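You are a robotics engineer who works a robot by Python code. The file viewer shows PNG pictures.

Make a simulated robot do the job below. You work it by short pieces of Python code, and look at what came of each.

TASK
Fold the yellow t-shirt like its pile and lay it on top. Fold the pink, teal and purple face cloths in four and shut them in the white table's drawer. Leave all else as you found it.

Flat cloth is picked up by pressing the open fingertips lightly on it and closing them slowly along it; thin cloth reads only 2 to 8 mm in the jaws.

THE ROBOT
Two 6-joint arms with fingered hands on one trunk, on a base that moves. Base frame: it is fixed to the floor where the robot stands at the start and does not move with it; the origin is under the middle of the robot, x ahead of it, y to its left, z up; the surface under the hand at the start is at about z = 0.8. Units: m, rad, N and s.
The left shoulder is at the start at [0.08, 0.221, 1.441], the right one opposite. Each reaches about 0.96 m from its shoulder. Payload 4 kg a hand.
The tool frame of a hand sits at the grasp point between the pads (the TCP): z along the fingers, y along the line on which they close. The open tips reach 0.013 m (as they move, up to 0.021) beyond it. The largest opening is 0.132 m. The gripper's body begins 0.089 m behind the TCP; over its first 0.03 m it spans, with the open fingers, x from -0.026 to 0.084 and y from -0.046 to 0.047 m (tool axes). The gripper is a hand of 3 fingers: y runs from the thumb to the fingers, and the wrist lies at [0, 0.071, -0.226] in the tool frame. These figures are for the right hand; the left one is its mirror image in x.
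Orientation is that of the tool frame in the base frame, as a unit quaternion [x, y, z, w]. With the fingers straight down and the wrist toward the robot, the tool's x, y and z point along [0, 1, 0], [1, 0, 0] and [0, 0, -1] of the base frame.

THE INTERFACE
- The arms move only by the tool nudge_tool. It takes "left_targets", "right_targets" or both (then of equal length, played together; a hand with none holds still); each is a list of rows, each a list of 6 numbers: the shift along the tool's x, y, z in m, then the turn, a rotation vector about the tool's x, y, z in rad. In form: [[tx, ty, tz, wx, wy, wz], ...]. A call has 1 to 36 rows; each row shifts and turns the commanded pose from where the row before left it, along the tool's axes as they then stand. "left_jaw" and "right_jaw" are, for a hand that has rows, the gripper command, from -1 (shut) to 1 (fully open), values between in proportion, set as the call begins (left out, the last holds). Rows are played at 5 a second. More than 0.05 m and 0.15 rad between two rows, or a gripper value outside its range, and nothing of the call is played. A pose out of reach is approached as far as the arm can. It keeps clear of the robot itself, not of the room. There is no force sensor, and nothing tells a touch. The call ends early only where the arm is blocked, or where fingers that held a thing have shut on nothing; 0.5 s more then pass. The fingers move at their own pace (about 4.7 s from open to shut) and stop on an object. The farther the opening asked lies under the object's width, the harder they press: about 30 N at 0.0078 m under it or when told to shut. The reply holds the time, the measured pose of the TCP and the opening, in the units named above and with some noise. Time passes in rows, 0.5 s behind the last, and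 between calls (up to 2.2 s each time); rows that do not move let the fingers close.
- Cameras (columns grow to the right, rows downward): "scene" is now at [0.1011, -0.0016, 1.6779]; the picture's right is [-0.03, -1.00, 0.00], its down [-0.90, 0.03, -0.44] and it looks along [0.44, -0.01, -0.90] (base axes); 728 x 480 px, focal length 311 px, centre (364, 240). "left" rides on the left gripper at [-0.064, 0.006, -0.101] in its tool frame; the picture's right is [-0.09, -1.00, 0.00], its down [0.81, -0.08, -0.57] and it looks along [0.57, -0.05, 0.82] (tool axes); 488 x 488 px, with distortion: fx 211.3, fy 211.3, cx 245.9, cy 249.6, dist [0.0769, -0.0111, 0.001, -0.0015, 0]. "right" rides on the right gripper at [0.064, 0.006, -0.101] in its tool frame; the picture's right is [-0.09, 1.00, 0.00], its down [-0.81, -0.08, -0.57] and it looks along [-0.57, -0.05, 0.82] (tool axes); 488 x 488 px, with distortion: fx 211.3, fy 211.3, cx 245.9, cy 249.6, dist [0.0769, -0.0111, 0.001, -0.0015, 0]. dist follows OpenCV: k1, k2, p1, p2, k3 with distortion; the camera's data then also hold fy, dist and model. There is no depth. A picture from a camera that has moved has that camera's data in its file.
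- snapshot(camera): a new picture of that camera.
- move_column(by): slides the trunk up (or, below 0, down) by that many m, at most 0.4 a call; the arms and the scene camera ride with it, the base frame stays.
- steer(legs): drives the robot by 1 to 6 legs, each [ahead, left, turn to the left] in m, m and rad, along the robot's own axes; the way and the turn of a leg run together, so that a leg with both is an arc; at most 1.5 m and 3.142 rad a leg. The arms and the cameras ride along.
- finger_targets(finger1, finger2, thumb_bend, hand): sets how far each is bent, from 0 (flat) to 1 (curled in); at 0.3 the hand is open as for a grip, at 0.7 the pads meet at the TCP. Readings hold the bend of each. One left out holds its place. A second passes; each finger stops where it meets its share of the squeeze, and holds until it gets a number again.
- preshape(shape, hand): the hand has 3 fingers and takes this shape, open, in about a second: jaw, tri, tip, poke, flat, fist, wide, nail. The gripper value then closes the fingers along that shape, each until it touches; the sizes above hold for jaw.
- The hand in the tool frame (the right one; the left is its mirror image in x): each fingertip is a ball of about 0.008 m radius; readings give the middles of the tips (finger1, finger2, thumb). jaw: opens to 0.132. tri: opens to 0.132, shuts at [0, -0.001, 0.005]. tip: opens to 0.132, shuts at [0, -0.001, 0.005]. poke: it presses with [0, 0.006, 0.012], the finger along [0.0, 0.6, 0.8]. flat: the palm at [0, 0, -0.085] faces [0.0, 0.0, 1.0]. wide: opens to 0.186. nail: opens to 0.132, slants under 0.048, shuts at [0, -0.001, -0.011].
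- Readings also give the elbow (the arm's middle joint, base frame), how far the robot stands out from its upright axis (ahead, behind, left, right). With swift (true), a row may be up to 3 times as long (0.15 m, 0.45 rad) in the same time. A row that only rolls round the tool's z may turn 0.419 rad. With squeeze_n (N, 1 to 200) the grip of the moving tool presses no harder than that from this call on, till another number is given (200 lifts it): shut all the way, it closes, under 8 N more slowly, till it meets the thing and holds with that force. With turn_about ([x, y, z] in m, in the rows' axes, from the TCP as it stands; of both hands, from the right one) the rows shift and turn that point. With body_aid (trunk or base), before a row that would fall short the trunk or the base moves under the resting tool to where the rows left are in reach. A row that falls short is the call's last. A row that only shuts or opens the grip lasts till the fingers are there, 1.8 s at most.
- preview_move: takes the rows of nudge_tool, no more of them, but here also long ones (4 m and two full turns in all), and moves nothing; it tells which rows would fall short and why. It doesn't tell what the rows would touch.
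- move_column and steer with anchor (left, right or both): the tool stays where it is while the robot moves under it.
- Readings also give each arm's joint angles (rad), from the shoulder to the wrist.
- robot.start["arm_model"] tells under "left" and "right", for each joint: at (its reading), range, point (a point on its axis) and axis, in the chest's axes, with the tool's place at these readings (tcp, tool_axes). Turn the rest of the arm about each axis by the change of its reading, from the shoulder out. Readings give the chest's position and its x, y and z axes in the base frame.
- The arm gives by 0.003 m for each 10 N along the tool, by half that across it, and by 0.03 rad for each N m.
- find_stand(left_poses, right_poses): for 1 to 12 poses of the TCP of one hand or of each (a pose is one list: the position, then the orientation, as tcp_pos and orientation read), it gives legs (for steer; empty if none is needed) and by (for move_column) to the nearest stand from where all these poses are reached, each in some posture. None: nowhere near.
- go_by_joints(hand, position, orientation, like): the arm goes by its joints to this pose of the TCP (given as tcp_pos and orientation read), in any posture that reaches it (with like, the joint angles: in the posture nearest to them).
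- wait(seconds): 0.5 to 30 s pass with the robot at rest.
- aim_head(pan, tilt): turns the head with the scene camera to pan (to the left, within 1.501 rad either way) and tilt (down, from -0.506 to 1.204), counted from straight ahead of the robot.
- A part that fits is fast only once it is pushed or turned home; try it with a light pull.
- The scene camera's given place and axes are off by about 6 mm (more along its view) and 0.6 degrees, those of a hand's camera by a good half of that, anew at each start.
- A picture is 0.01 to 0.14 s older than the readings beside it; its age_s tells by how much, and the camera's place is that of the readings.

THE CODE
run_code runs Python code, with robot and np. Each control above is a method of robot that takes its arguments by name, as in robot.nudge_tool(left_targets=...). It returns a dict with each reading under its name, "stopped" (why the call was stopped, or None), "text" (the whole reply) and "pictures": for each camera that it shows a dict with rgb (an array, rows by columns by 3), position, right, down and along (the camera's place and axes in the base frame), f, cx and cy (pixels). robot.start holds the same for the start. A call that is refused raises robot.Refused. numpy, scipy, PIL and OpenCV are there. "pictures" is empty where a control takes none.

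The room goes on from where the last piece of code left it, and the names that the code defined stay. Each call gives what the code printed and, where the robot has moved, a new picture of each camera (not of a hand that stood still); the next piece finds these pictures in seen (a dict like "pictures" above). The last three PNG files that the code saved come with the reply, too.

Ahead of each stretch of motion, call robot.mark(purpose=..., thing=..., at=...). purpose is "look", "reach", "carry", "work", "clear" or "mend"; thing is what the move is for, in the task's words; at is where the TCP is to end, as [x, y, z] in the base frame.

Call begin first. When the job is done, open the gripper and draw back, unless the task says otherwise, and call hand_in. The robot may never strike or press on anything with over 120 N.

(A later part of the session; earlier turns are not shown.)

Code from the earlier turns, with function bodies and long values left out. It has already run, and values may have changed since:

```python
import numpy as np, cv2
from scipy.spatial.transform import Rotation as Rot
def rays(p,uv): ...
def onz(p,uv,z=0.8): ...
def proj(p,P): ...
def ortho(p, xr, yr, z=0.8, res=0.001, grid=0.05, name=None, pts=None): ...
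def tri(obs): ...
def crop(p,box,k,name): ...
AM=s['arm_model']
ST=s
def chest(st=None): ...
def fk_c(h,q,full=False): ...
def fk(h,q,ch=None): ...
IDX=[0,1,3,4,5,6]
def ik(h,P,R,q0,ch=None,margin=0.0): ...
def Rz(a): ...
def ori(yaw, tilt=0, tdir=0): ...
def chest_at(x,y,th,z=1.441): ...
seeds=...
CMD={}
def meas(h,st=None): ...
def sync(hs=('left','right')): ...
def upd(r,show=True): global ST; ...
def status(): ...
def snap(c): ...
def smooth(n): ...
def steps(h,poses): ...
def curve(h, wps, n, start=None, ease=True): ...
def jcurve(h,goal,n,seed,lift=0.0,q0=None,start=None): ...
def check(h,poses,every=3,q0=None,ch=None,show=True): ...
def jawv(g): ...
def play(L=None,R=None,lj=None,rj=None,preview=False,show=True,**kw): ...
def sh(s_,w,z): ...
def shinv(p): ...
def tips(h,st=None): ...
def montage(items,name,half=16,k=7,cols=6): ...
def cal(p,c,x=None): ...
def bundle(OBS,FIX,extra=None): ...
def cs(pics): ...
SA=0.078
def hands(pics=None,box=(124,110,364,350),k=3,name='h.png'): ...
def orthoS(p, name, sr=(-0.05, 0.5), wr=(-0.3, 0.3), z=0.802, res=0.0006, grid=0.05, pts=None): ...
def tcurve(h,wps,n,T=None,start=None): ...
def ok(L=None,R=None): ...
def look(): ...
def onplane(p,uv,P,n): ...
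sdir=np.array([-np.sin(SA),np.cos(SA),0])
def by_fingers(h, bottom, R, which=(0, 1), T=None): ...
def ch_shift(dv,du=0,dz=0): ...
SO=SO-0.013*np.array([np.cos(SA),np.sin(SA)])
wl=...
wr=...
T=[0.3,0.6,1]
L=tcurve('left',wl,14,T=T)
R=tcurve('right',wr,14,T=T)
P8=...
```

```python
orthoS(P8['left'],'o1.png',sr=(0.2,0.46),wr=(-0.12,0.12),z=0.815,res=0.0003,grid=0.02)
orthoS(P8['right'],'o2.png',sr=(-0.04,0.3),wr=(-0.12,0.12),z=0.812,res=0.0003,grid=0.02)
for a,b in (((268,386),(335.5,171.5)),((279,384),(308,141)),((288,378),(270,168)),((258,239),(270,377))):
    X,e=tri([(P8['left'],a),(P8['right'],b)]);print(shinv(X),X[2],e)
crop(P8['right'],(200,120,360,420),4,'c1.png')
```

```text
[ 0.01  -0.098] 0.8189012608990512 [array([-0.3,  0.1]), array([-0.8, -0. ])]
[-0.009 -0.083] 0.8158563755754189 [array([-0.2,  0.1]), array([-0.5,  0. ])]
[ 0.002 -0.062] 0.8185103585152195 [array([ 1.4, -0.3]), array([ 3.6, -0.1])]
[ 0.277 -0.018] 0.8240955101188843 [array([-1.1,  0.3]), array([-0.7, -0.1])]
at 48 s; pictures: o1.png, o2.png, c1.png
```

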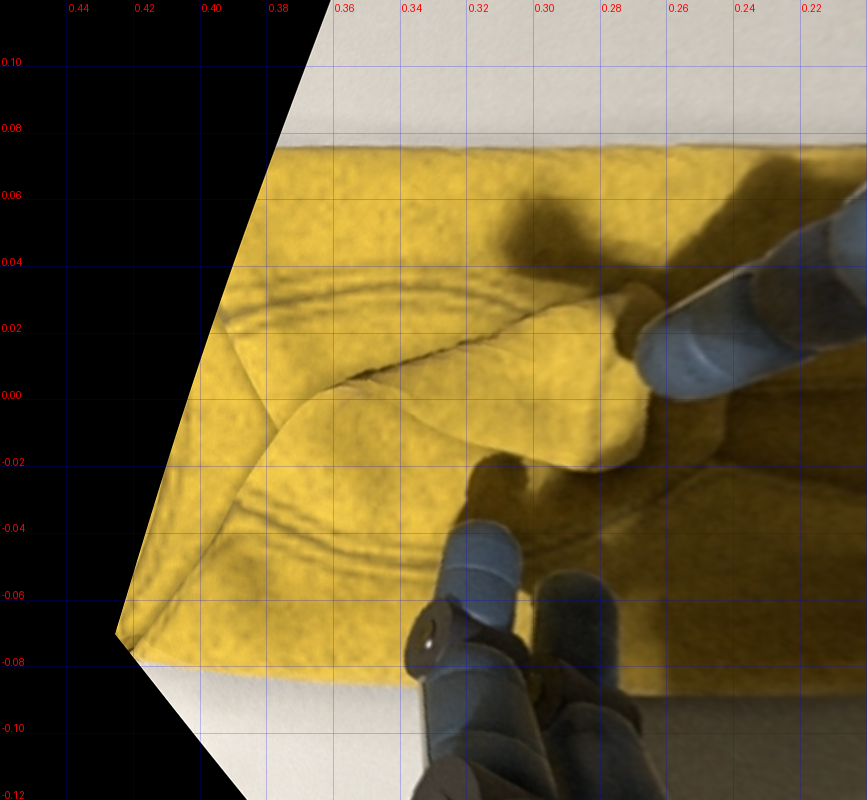

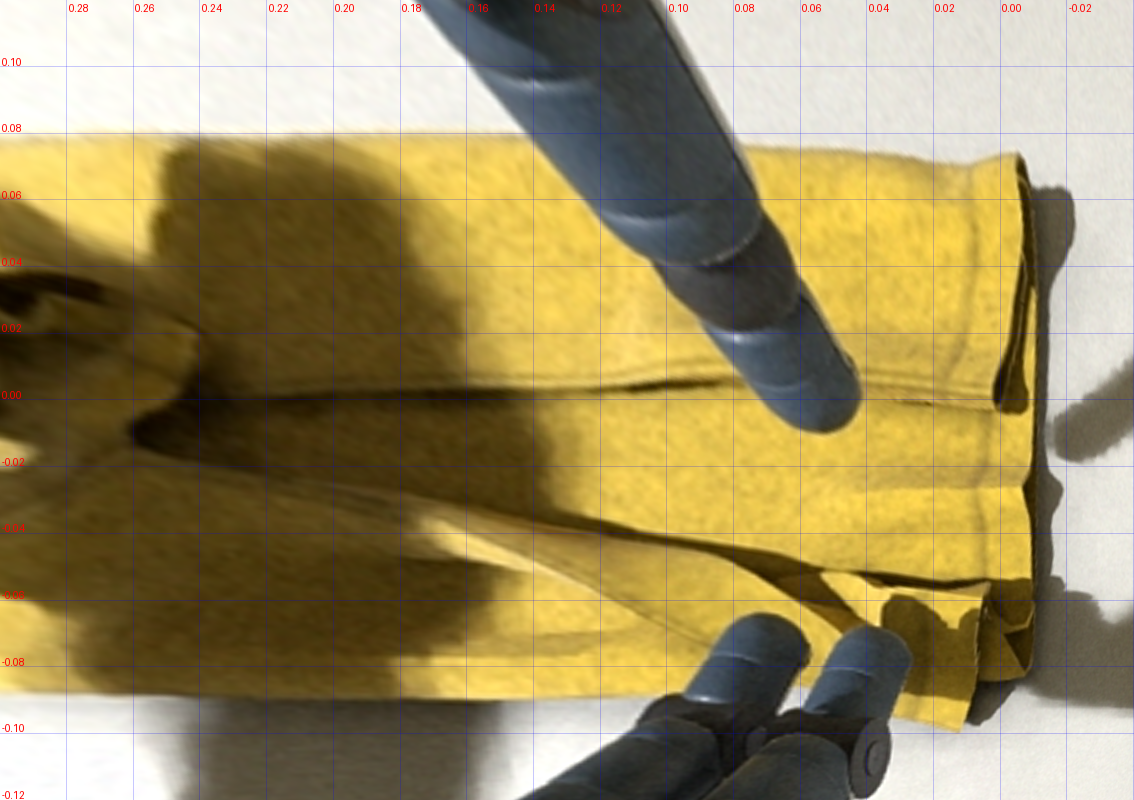

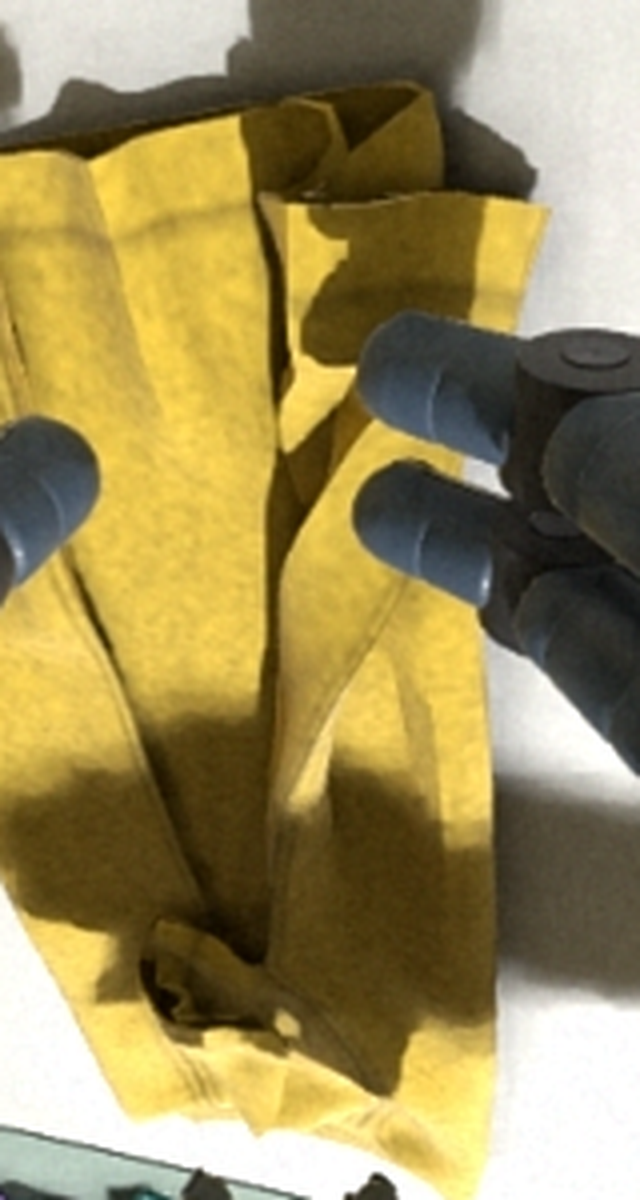

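```python
Rl=ori(2.74,0.3,-0.3);Rr=ori(3.08,0.3,0.0)
wl=[by_fingers('left',sh(0.302,-0.047,0.828),Rl),by_fingers('left',sh(0.297,-0.036,0.8165),Rl),by_fingers('left',sh(0.305,0.0,0.8155),Rl),by_fingers('left',sh(0.318,0.058,0.8145),Rl),by_fingers('left',sh(0.32,0.085,0.85),Rl)]
wr=[by_fingers('right',sh(0.032,-0.114,0.828),Rr),by_fingers('right',sh(0.032,-0.108,0.8145),Rr),by_fingers('right',sh(0.032,-0.072,0.8135),Rr),by_fingers('right',sh(0.03,-0.018,0.8115),Rr),by_fingers('right',sh(0.03,0.008,0.85),Rr)]
T=[0.2,0.32,0.53,0.82,1]
L=tcurve('left',wl,22,T=T);R=tcurve('right',wr,22,T=T)
check('left',L,show=False);check('right',R,show=False)
if ok(L,R):
    robot.mark(purpose='work',thing='yellow t-shirt',at=wr[-1][0].tolist())
    r=play(L,R)
    P9=look();hands(P9,box=(100,60,400,420),k=2);orthoS(P9['scene'],'o1.png',wr=(-0.15,0.15),pts=[CMD['left'][0],CMD['right'][0]])
    orthoS(P9['right'],'o2.png',sr=(-0.04,0.3),wr=(-0.12,0.12),z=0.812,res=0.0003,grid=0.02)
```

```text
left worst 0.0 mm, max dq 0.04, joint margin 0.22
right worst 0.0 mm, max dq 0.06, joint margin 0.33
every row is in reach
left fingertips at the last pose, as now bent (base frame): [[0.579, 0.365, 0.857], [0.57, 0.343, 0.856], [0.621, 0.334, 0.873]]
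right fingertips at the last pose, as now bent (base frame): [[0.519, 0.046, 0.858], [0.52, 0.07, 0.859], [0.57, 0.055, 0.875]]
left p [0.5959 0.3445 0.8687] dp(mm) [-0.5 -1.1 -1.4] drot [ 0.006 -0.004  0.004] gap 0.0378 q [-0.15, 0.09, 0.0, 1.58, 0.39, -0.72, 2.63]
right p [0.5429 0.0569 0.8707] dp(mm) [-1.  -0.2  0.1] drot [0.001 0.002 0.005] gap 0.0364 q [-0.18, -0.14, 0.0, 1.83, -0.37, -0.74, -2.67]
t 52.9 base [-0.0087, 0.1925, 0.075] chest z 1.4411
at 53 s; pictures: scene, right, left, h.png, o1.png, o2.png
```

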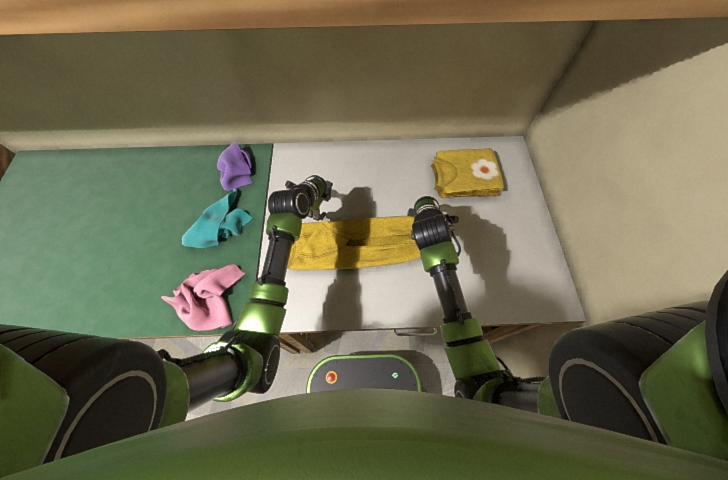

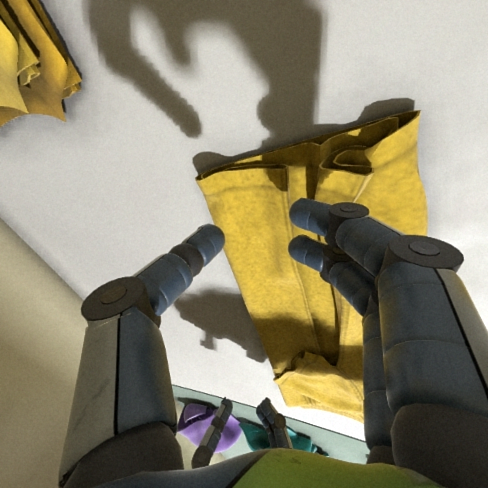

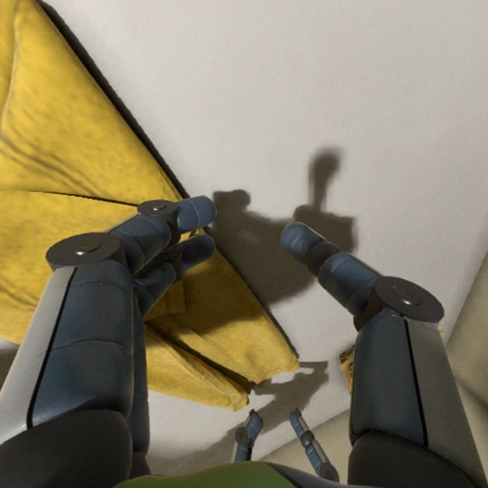

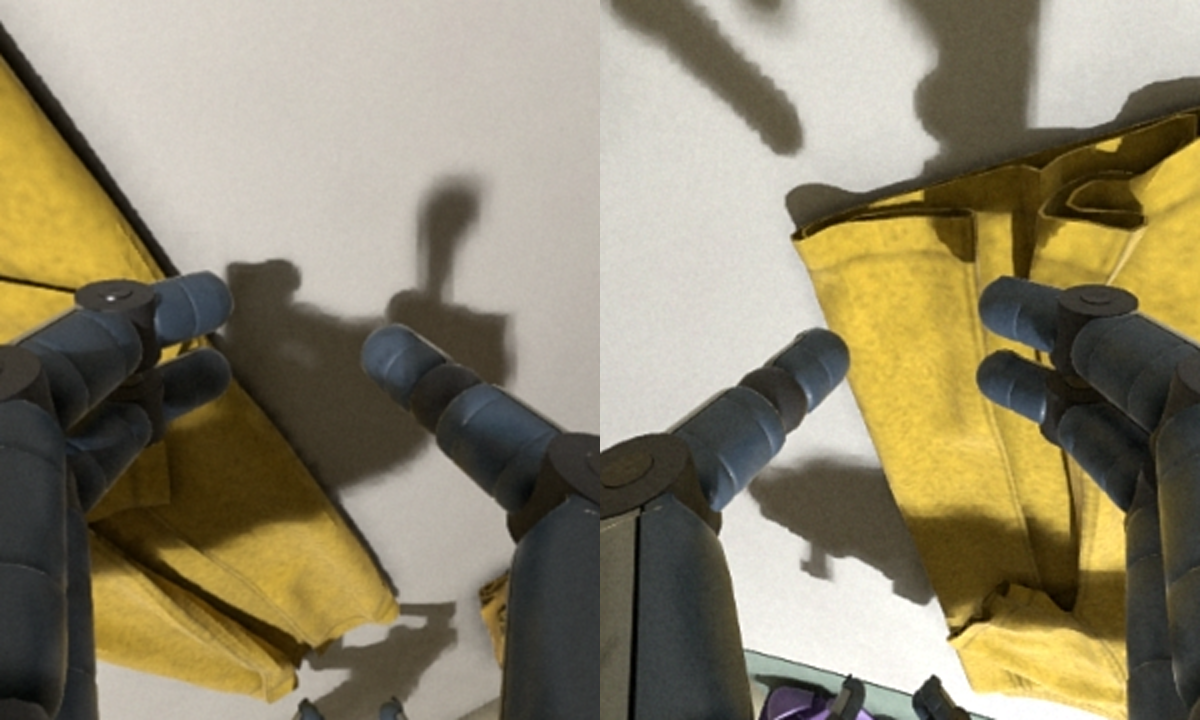

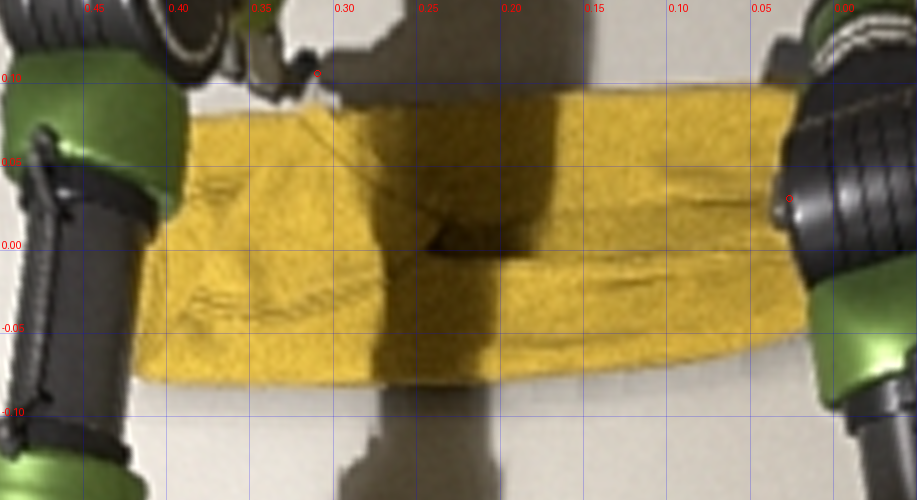

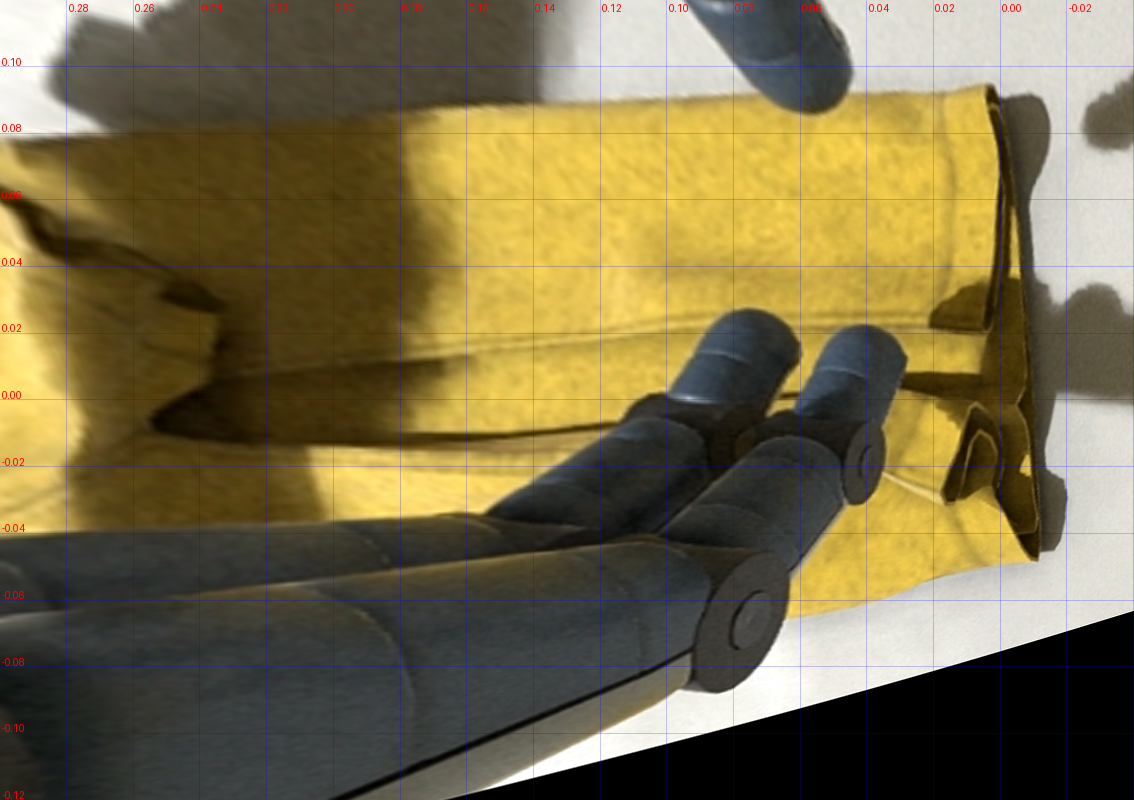

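```python
def body(h,q,P=None,Rm=None,gap=0.036,ch=None):
    p,R,pts=fk(h,q,ch);sg=1 if h=='right' else -1;S=[]
    def seg(a,b,r0,r1,n,nm):
        for t in np.linspace(0,1,n): S.append((a+(b-a)*t,r0+(r1-r0)*t,nm))
    T=lambda v:p+R@np.array(v,float)
    seg(pts[1],pts[3],0.07,0.06,5,'upper');seg(pts[3],pts[5],0.06,0.04,9,'fore');S.append((pts[5],0.058,'wrist'))
    seg(pts[5],T([0,0.005,-0.135]),0.045,0.036,4,'flange')
    seg(T([0,-0.02,-0.105]),T([0,0.02,-0.105]),0.028,0.028,3,'palm')
    S.append((T([sg*0.064,0.006,-0.108]),0.021,'cam'))
    g=gap/2+0.008
    for x,y in ((0.012,1),(-0.012,1),(0,-1)):
        k=T([x,y*(0.034+0.55*g),-0.04]);seg(T([x,y*0.035,-0.09]),k,0.012,0.012,3,'finger');seg(k,T([x,y*g,0.005]),0.011,0.008,3,'tip')
    return S
def clear2(ql,qr,gl=0.036,gr=0.036,ch=None):
    A=body('left',ql,gap=gl,ch=ch);B=body('right',qr,gap=gr,ch=ch)
    D=np.linalg.norm(np.array([a[0] for a in A])[:,None]-np.array([b[0] for b in B])[None],axis=2)-np.array([a[1] for a in A])[:,None]-np.array([b[1] for b in B])[None]
    i,j=np.unravel_index(D.argmin(),D.shape);return round(float(D[i,j]),3),A[i][2],B[j][2]
def qpath(h,poses,q0=None,ch=None):
    q=np.array(ST[h+'_joint angles'] if q0 is None else q0,float);Q=[];E=[]
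    for P,R in poses:
        q,e=ik(h,P,R,q,ch);Q.append(q);E.append(e)
    return np.array(Q),np.array(E)
def lowest(h,q,gap=0.036,ch=None,skip=()):
    return min((round(float(a[0][2]-a[1]),3),a[2]) for a in body(h,q,gap=gap,ch=ch) if a[2] not in skip)
def check2(L=None,R=None,ql=None,qr=None,ch=None,gl=0.036,gr=0.036,show=False):
    n=max(len(L or []),len(R or []));out={}
    for h,ps,q0,g in (('left',L,ql,gl),('right',R,qr,gr)):
        q0=np.array(ST[h+'_joint angles'] if q0 is None else q0,float)
        if ps:
            Q,E=qpath(h,list(ps)+[ps[-1]]*(n-len(ps)),q0,ch);rg=np.array(AM[h]['range'])[IDX]
            mg=np.minimum(Q[:,IDX]-rg[:,0],rg[:,1]-Q[:,IDX]).min(0)
            B=[body(h,q,gap=g,ch=ch) for q in Q]
            U=np.array([[a[0][0]*np.cos(0.083)+a[0][1]*np.sin(0.083)+a[1],-a[0][0]*np.sin(0.083)+a[0][1]*np.cos(0.083)-a[1],a[0][2]+a[1]] for b in B for a in b])
            top=U[U[:,0]>0.56,2].max() if (U[:,0]>0.56).any() else 0
            print(h,f'err {E.max()*1000:.1f}mm@{E.argmax()} dq {np.abs(np.diff(np.vstack([q0,Q]),axis=0)).max():.2f} margin {mg.min():.2f}(j{IDX[mg.argmin()]}) low {min(lowest(h,q,g,ch) for q in Q)} umax {U[:,0].max():.3f} vmin {U[:,1].min():.3f} top {top:.2f} end',np.round(Q[-1],2).tolist())
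        else: Q=np.array([q0]*n)
        out[h]=Q
    C=[clear2(a,b,gl,gr,ch) for a,b in zip(out['left'],out['right'])];i=int(np.argmin([c[0] for c in C]))
    print('clearance',C[i],'@',i)
    if show:
        for i in range(0,n,3): print(i,np.round(out['left'][i],2),np.round(out['right'][i],2),C[i])
    return out['left'][-1],out['right'][-1]
def lean(R,ang,tdir):
    d=np.array([np.cos(tdir),np.sin(tdir),0]);return Rot.from_rotvec(np.cross([0,0,-1.],d)*ang).as_matrix()@R
def level(R,h='right'):
    # tip the hand about its x so that the thumb and the lower finger stand at one height
    t=np.array([[0.012,0.026,0.005],[-0.012,0.026,0.005],[0,-0.027,0.004]])
    best=min(np.linspace(-0.3,0.3,241),key=lambda a:abs((lambda z:min(z[0],z[1])-z[2])((t@(R@Rot.from_rotvec([a,0,0]).as_matrix()).T)[:,2])))
    return R@Rot.from_rotvec([best,0,0]).as_matrix()
Y=np.pi/2+SA
Rl=level(ori(Y,0.05,SA));Rr=level(ori(Y-np.pi,0.38,SA))
T0=[[0.012,0.026,0.005],[-0.012,0.026,0.005],[0,-0.027,0.004]]
gl=by_fingers('left',sh(0.036,0.074,0.8015),Rl,(0,1,2),T0);gr=by_fingers('right',sh(0.022,-0.030,0.802),Rr,(0,1,2),T0)
gl=(np.r_[sh(0.034,0.074,0)[:2],gl[0][2]],Rl);gr=(np.r_[sh(0.027,-0.029,0)[:2],gr[0][2]],Rr)
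ql,e1=ik('left',*gl,seeds[3]);qr,e2=ik('right',*gr,seeds[1]);print(gl[0],gr[0],ql,e1,qr,e2,clear2(ql,qr))
for g in (gl,gr): print([(shinv(g[0]+g[1]@np.array(t)).tolist(),round((g[0]+g[1]@np.array(t))[2]-0.008,4)) for t in T0])
ql2,e1=ik('left',sh(0.375,0.05,0.845),ori(Y,0.5,SA-np.pi/2),seeds[3]);qr2,e2=ik('right',sh(0.38,-0.055,0.845),ori(Y-np.pi,0.38,SA),seeds[1]);print(ql2,e1,qr2,e2,clear2(ql2,qr2,0,0))
```

```text
[0.5861 0.0684 0.8143] [0.484  0.0534 0.8164] [-0.5853  0.747   0.      0.4788  0.6822 -0.9075  1.7931] 9.939049212236817e-09 [ 0.0037 -0.1731  0.      1.7551  0.6203 -1.2685  1.3596] 2.974272570640849e-10 (0.02, 'flange', 'cam')
[([0.06, 0.062], np.float64(0.8015)), ([0.06, 0.086], np.float64(0.8027)), ([0.007, 0.074], np.float64(0.8015))]
[([0.001, -0.017], np.float64(0.8109)), ([0.001, -0.039], np.float64(0.802)), ([0.053, -0.026], np.float64(0.802))]
[ 0.245   0.3543  0.      1.0477  1.1566 -1.7361  1.3223] 1.177862400320776e-09 [-0.8407  0.1541  0.      1.4609  0.2839 -0.8818  2.1778] 2.8424821056623327e-09 (0.046, 'palm', 'cam')
at 53 s; pictures: none, as the robot has not moved
```

```python
hl=(gl[0]+[0,0,0.045],gl[1]);hr=(gr[0]+[0,0,0.045],gr[1])
R=jcurve('right',hr,34,qr,lift=0.03)
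Lc=jcurve('left',hl,20,ql,lift=0.02)
L=[CMD['left']]*14+Lc
check2(L,R,show=True)
print([np.round(p,2).tolist() for p,_ in R[::3]])
print(np.linalg.norm(steps('right',R)[:,3:],axis=1).max())
ok(L,R)
```

```text
left err 0.0mm@33 dq 0.06 margin 0.38(j6) low (0.846, 'tip') umax 0.692 vmin -0.042 top 1.14 end [-0.59, 0.65, 0.0, 0.8, 0.6, -1.08, 1.95]
right err 0.0mm@29 dq 0.14 margin 0.36(j6) low (0.846, 'tip') umax 0.619 vmin -0.100 top 1.05 end [0.0, -0.18, 0.0, 1.89, 0.6, -1.38, 1.44]
clearance (0.02, 'flange', 'cam') @ 33
0 [-0.14  0.1   0.    1.56  0.41 -0.73  2.62] [-0.17 -0.13  0.    1.81 -0.37 -0.75 -2.65] (0.22, 'wrist', 'wrist')
3 [-0.14  0.1   0.    1.56  0.41 -0.73  2.62] [-0.16 -0.13  0.    1.84 -0.29 -0.82 -2.34] (0.222, 'tip', 'tip')
6 [-0.14  0.1   0.    1.56  0.41 -0.73  2.62] [-0.14 -0.14  0.    1.87 -0.2  -0.9  -1.95] (0.181, 'palm', 'tip')
9 [-0.14  0.1   0.    1.56  0.41 -0.73  2.62] [-0.13 -0.14  0.    1.9  -0.1  -0.98 -1.55] (0.148, 'palm', 'tip')
12 [-0.14  0.1   0.    1.56  0.41 -0.73  2.62] [-0.11 -0.14  0.    1.92 -0.01 -1.06 -1.15] (0.141, 'palm', 'tip')
15 [-0.16  0.12  0.    1.53  0.41 -0.75  2.6 ] [-0.09 -0.15  0.    1.93  0.08 -1.13 -0.74] (0.142, 'palm', 'tip')
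18 [-0.23  0.21  0.    1.44  0.43 -0.83  2.5 ] [-0.08 -0.15  0.    1.94  0.17 -1.18 -0.33] (0.125, 'palm', 'tip')
21 [-0.31  0.31  0.    1.32  0.46 -0.91  2.39] [-0.06 -0.16  0.    1.94  0.26 -1.23  0.07] (0.108, 'palm', 'tip')
24 [-0.39  0.4   0.    1.2   0.49 -0.98  2.28] [-0.04 -0.16  0.    1.93  0.36 -1.28  0.47] (0.08, 'flange', 'cam')
27 [-0.47  0.5   0.    1.05  0.53 -1.03  2.16] [-0.02 -0.17  0.    1.92  0.45 -1.32  0.86] (0.052, 'flange', 'cam')
30 [-0.55  0.6   0.    0.89  0.57 -1.07  2.02] [-0.01 -0.17  0.    1.9   0.55 -1.36  1.25] (0.027, 'flange', 'cam')
33 [-0.59  0.65  0.    0.8   0.6  -1.08  1.95] [ 0.   -0.18  0.    1.89  0.6  -1.38  1.44] (0.02, 'flange', 'cam')
[[0.54, 0.06, 0.87], [0.54, 0.09, 0.88], [0.54, 0.13, 0.9], [0.55, 0.15, 0.93], [0.56, 0.15, 0.96], [0.58, 0.14, 0.97], [0.59, 0.11, 0.98], [0.59, 0.09, 0.96], [0.57, 0.06, 0.94], [0.55, 0.05, 0.9], [0.51, 0.05, 0.87], [0.48, 0.05, 0.86]]
0.1607529954913004
every row is in reach
left fingertips at the last pose, as now bent (base frame): [[0.596, 0.095, 0.855], [0.572, 0.093, 0.853], [0.588, 0.041, 0.853]]
right fingertips at the last pose, as now bent (base frame): [[0.497, 0.027, 0.864], [0.475, 0.026, 0.855], [0.484, 0.079, 0.855]]
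at 53 s; pictures: scene
```

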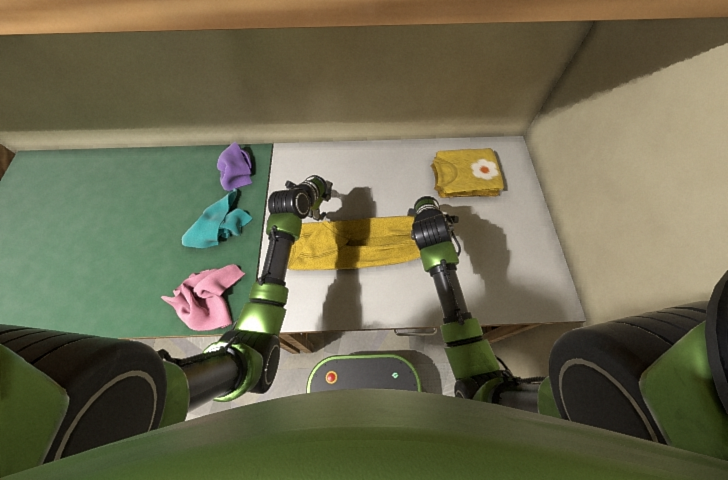

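```python
R=jcurve('right',hr,30,qr,lift=0.0)
L=[CMD['left']]*12+jcurve('left',hl,18,ql,lift=0.02)
check2(L,R)
robot.mark(purpose='reach',thing='yellow t-shirt',at=gr[0].tolist())
r=play(L,R,swift=True)
P10=look();orthoS(P10['scene'],'o1.png',wr=(-0.15,0.15),pts=[CMD['left'][0],CMD['right'][0]])
orthoS(P10['right'],'o2.png',sr=(-0.06,0.16),wr=(-0.12,0.12),z=0.81,res=0.0003,grid=0.02,pts=list(tips('left'))+list(tips('right')))
orthoS(P10['left'],'o3.png',sr=(-0.06,0.16),wr=(-0.12,0.12),z=0.81,res=0.0003,grid=0.02,pts=list(tips('left'))+list(tips('right')))
```

```text
left err 0.0mm@29 dq 0.06 margin 0.38(j6) low (0.846, 'tip') umax 0.692 vmin -0.042 top 1.14 end [-0.59, 0.65, 0.0, 0.8, 0.6, -1.08, 1.95]
right err 0.0mm@3 dq 0.15 margin 0.36(j6) low (0.846, 'tip') umax 0.619 vmin -0.100 top 1.02 end [0.0, -0.18, 0.0, 1.89, 0.6, -1.38, 1.44]
clearance (0.02, 'flange', 'cam') @ 29
left p [0.5859 0.067  0.8578] dp(mm) [-0.2 -1.4 -1.5] drot [ 0.004 -0.001  0.001] gap 0.0378 q [-0.59, 0.63, 0.0, 0.83, 0.58, -1.09, 1.97]
right p [0.483  0.0523 0.8618] dp(mm) [-1.  -1.1  0.4] drot [ 0.003 -0.001 -0.001] gap 0.0364 q [0.0, -0.19, 0.0, 1.91, 0.6, -1.38, 1.44]
t 60.0 base [-0.0087, 0.1925, 0.075] chest z 1.4411
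at 60 s; pictures: scene, right, left, o1.png, o2.png, o3.png
```

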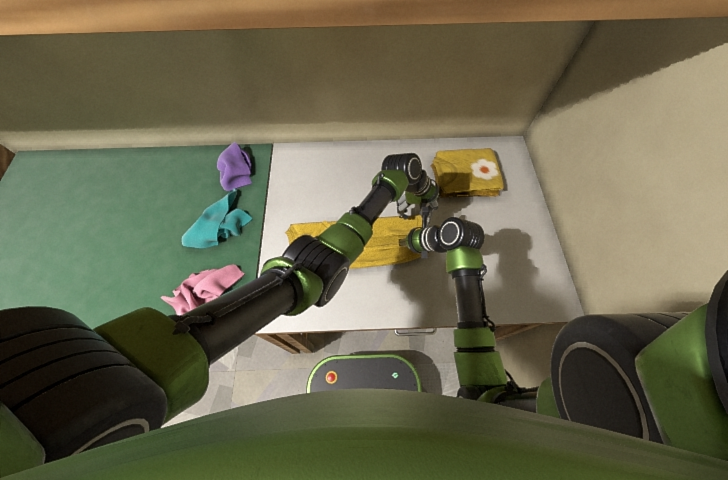

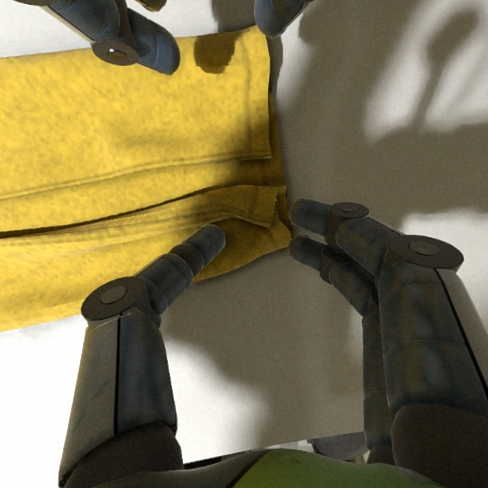

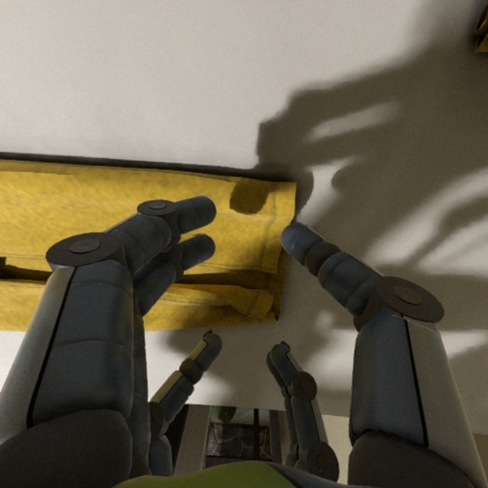

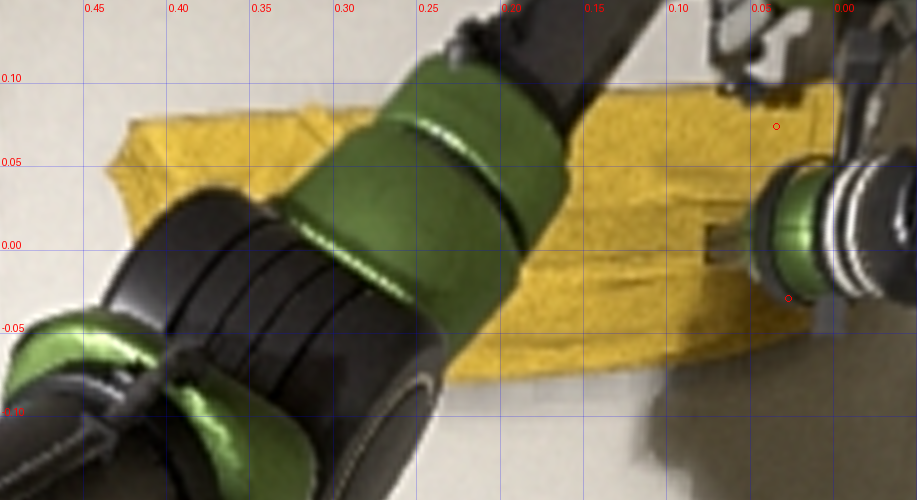

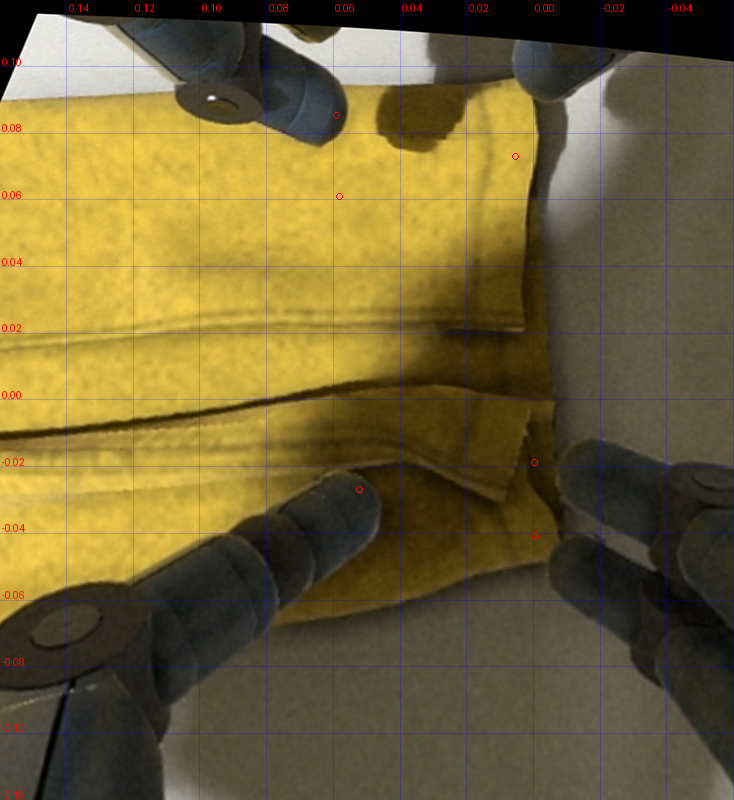

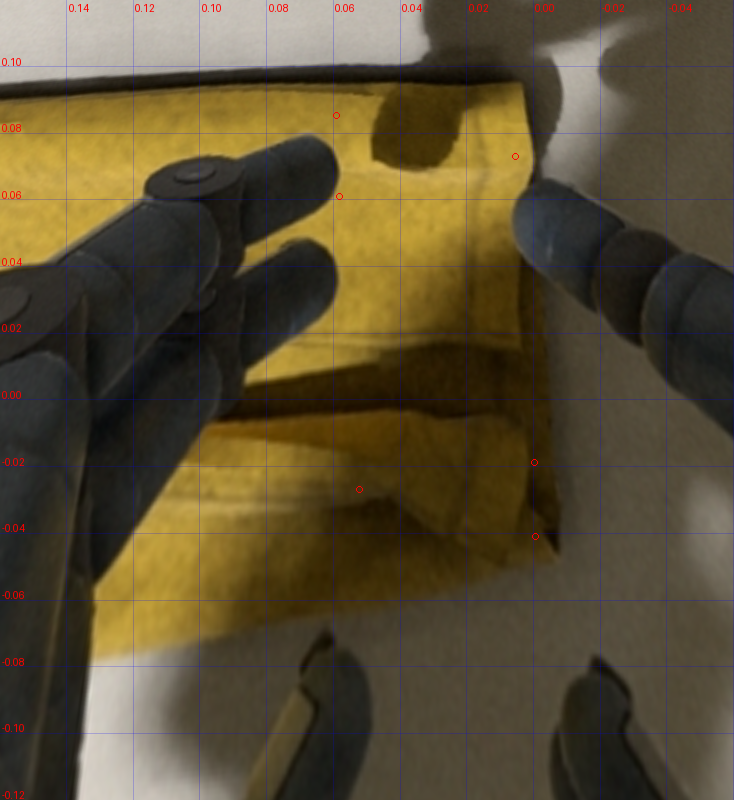

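```python
gl=(gl[0]+0.006*sdir+[0,0,0.001],gl[1]);gr=(gr[0]+0.006*sdir+[0,0,0.0],gr[1])
L=curve('left',[(gl[0]+[0,0,0.014],gl[1]),gl],7);R=curve('right',[(gr[0]+[0,0,0.014],gr[1]),gr],7)
robot.mark(purpose='reach',thing='yellow t-shirt',at=gr[0].tolist())
r=play(L,R)
dz=[meas(h)[0][2]-CMD[h][0][2] for h in ('left','right')]
hands(name='h0.png')
if all(0.0012<d<0.006 for d in dz):
    robot.mark(purpose='work',thing='yellow t-shirt',at=gr[0].tolist())
    r=play([CMD['left']]*6,[CMD['right']]*6,lj=0,rj=0)
    print(ST['left_fingertips'],ST['right_fingertips'])
    P11=look();hands(P11);orthoS(P11['scene'],'o1.png',wr=(-0.15,0.15),pts=[CMD['left'][0],CMD['right'][0]])
```

```text
left p [0.5861 0.073  0.8177] dp(mm) [ 0.5 -1.3  2.4] drot [-0.002 -0.003  0.001] gap 0.0364 q [-0.58, 0.69, 0.0, 0.61, 0.65, -0.96, 1.84]
right p [0.4828 0.059  0.8194] dp(mm) [-0.7 -0.3  3. ] drot [ 0.006 -0.007 -0.   ] gap 0.0364 q [-0.01, -0.19, 0.0, 1.78, 0.62, -1.26, 1.37]
t 61.9 base [-0.0087, 0.1926, 0.075] chest z 1.4413
left p [0.587  0.0735 0.8175] dp(mm) [ 1.4 -0.8  2.2] drot [ 0.002 -0.005  0.003] gap 0.0029 q [-0.58, 0.69, 0.0, 0.61, 0.65, -0.96, 1.84]
right p [0.4831 0.0587 0.819 ] dp(mm) [-0.4 -0.6  2.6] drot [ 0.001 -0.005  0.001] gap 0.0011 q [-0.01, -0.19, 0.0, 1.78, 0.62, -1.26, 1.37]
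t 65.1 base [-0.0087, 0.1925, 0.075] chest z 1.4412
[[-0.0118, 0.006, 0.0055], [0.0123, 0.0076, 0.0052], [-0.0002, -0.0122, 0.0031]] [[0.0127, 0.0066, 0.0057], [-0.0127, 0.0086, 0.0044], [0.0004, -0.0086, 0.0034]]
at 66 s; pictures: scene, right, left, h0.png, h.png, o1.png
```

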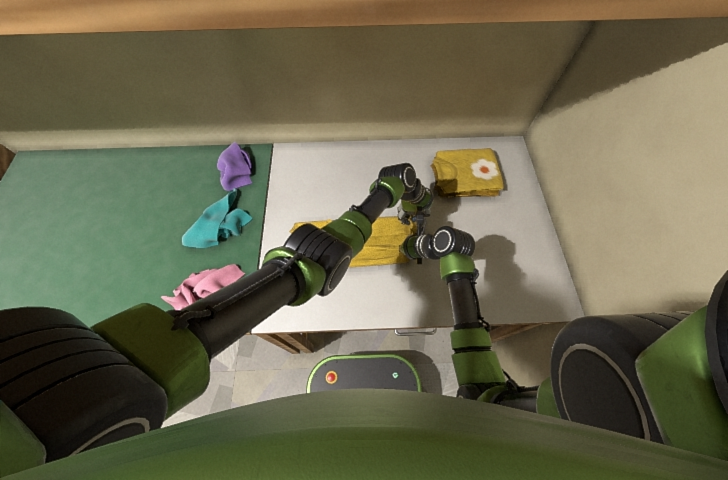

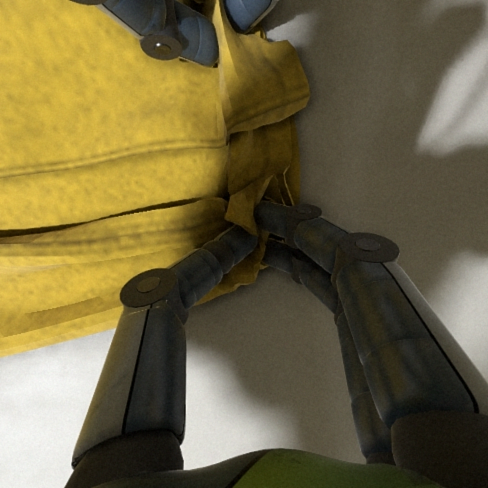

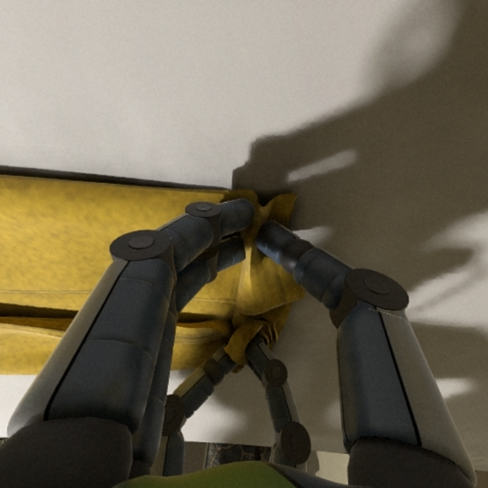

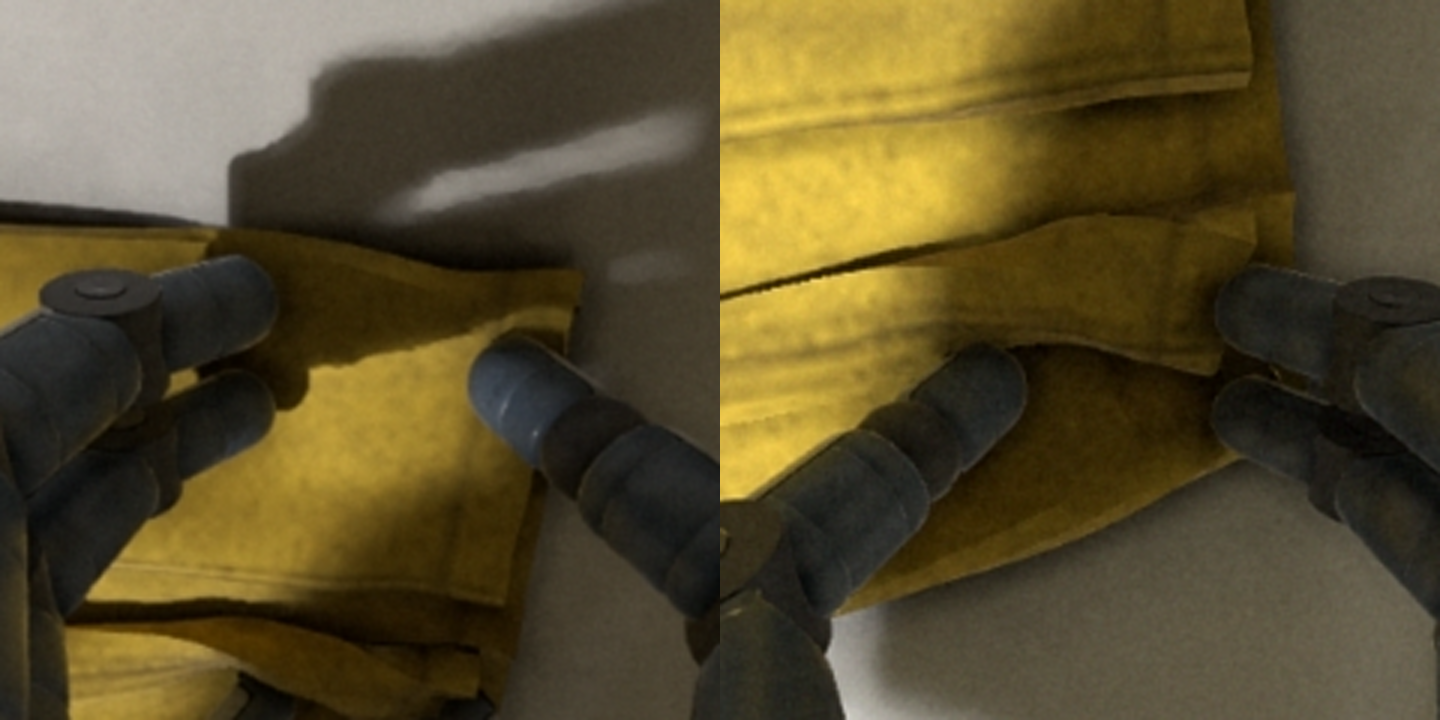

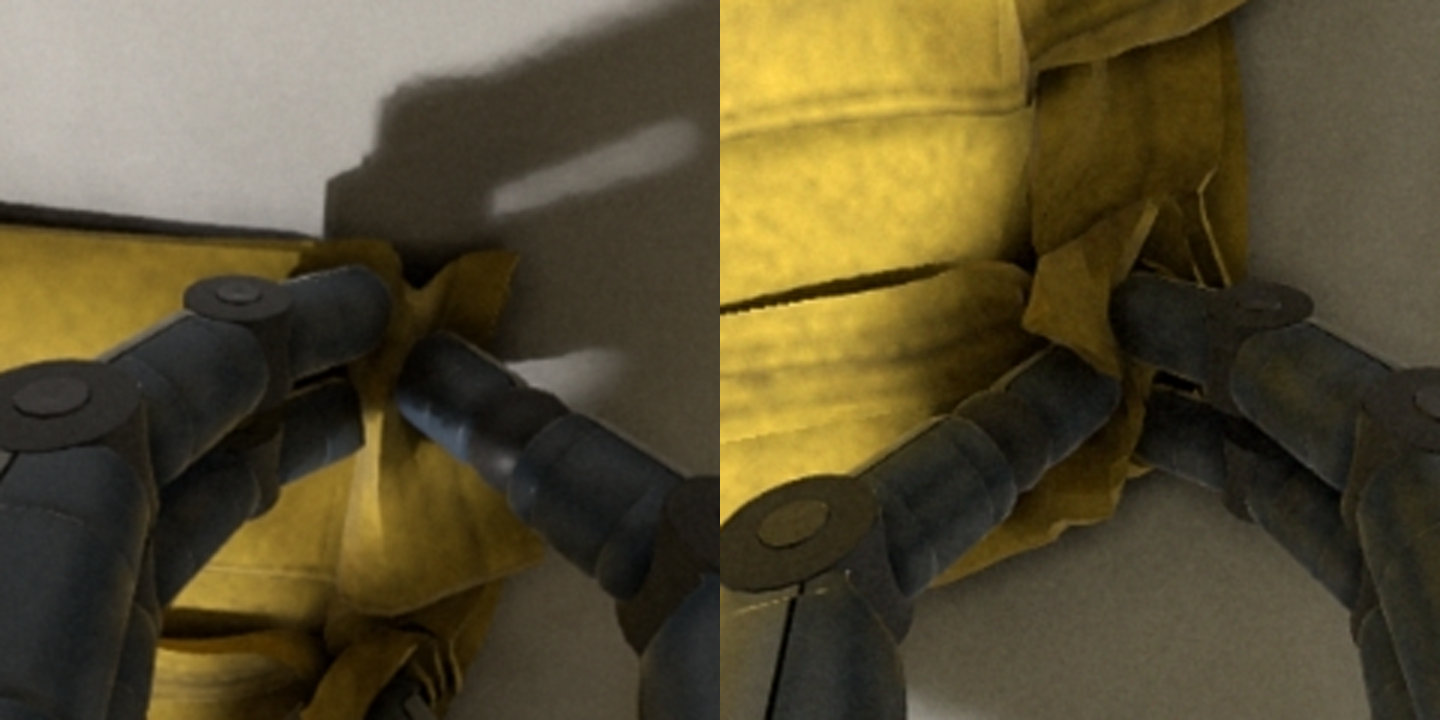

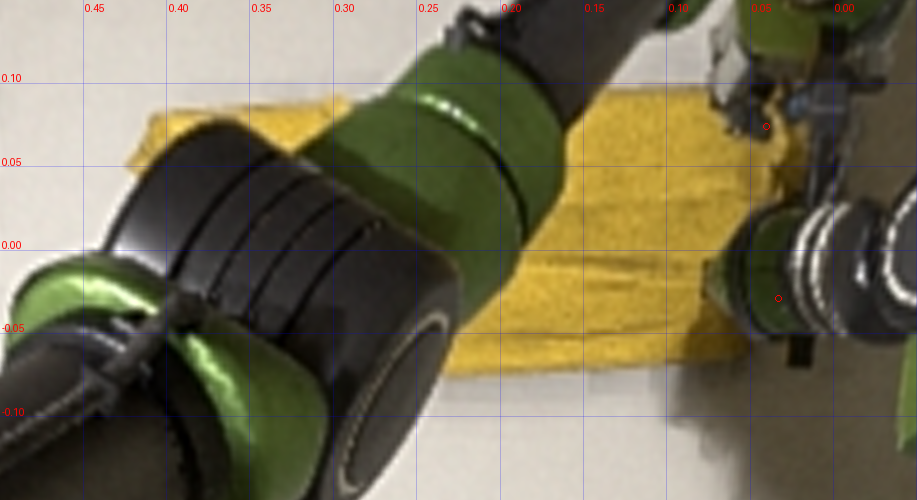

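```python
RT=SA-np.pi/2
arc=[(0.065,0.872),(0.13,0.918),(0.21,0.932),(0.29,0.903),(0.345,0.848)]
wl=[(sh(a+0.002,0.074-0.018*(i+1)/5,z),lean(ori(Y,0.05*(4-i)/5,SA),0.13*(i+1),RT)) for i,(a,z) in enumerate(arc)]
wr=[(sh(a+0.002*i,-0.029-0.021*(i+1)/5,z),lean(ori(Y-np.pi,0.38+0.02*i,SA),0.05*(i+1),RT)) for i,(a,z) in enumerate(arc)]
L=tcurve('left',wl,24);R=tcurve('right',wr,24)
check2(L,R,gl=0,gr=0)
if ok(L,R):
    robot.mark(purpose='work',thing='yellow t-shirt',at=wr[-1][0].tolist())
    r=play(L,R)
    P12=look();hands(P12,box=(44,40,444,440),k=2);orthoS(P12['scene'],'o1.png',wr=(-0.15,0.15),pts=[CMD['left'][0],CMD['right'][0]])
```

```text
left err 0.0mm@19 dq 0.12 margin 0.28(j5) low (0.804, 'tip') umax 0.669 vmin -0.025 top 1.18 end [0.23, 0.4, 0.0, 0.89, 1.29, -1.73, 1.25]
right err 0.0mm@23 dq 0.07 margin 0.55(j3) low (0.803, 'tip') umax 0.527 vmin -0.101 top 0.00 end [-0.9, 0.19, 0.0, 1.44, 0.02, -1.02, 2.25]
clearance (0.021, 'flange', 'cam') @ 0
every row is in reach
left fingertips at the last pose, as now bent (base frame): [[0.555, 0.381, 0.84], [0.531, 0.38, 0.839], [0.544, 0.367, 0.852]]
right fingertips at the last pose, as now bent (base frame): [[0.451, 0.372, 0.85], [0.429, 0.366, 0.842], [0.438, 0.383, 0.844]]
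left p [0.5434 0.3782 0.8471] dp(mm) [-0.4 -0.8 -0.9] drot [ 0.007 -0.     0.002] gap 0.0029 q [0.23, 0.37, 0.0, 0.95, 1.29, -1.73, 1.27]
right p [0.4372 0.3765 0.8487] dp(mm) [-0.4 -0.2  0.7] drot [ 0.003  0.002 -0.002] gap 0.0011 q [-0.9, 0.17, 0.0, 1.46, 0.02, -1.03, 2.26]
t 72.5 base [-0.0087, 0.1925, 0.075] chest z 1.4411
at 73 s; pictures: scene, right, left, h.png, o1.png
```

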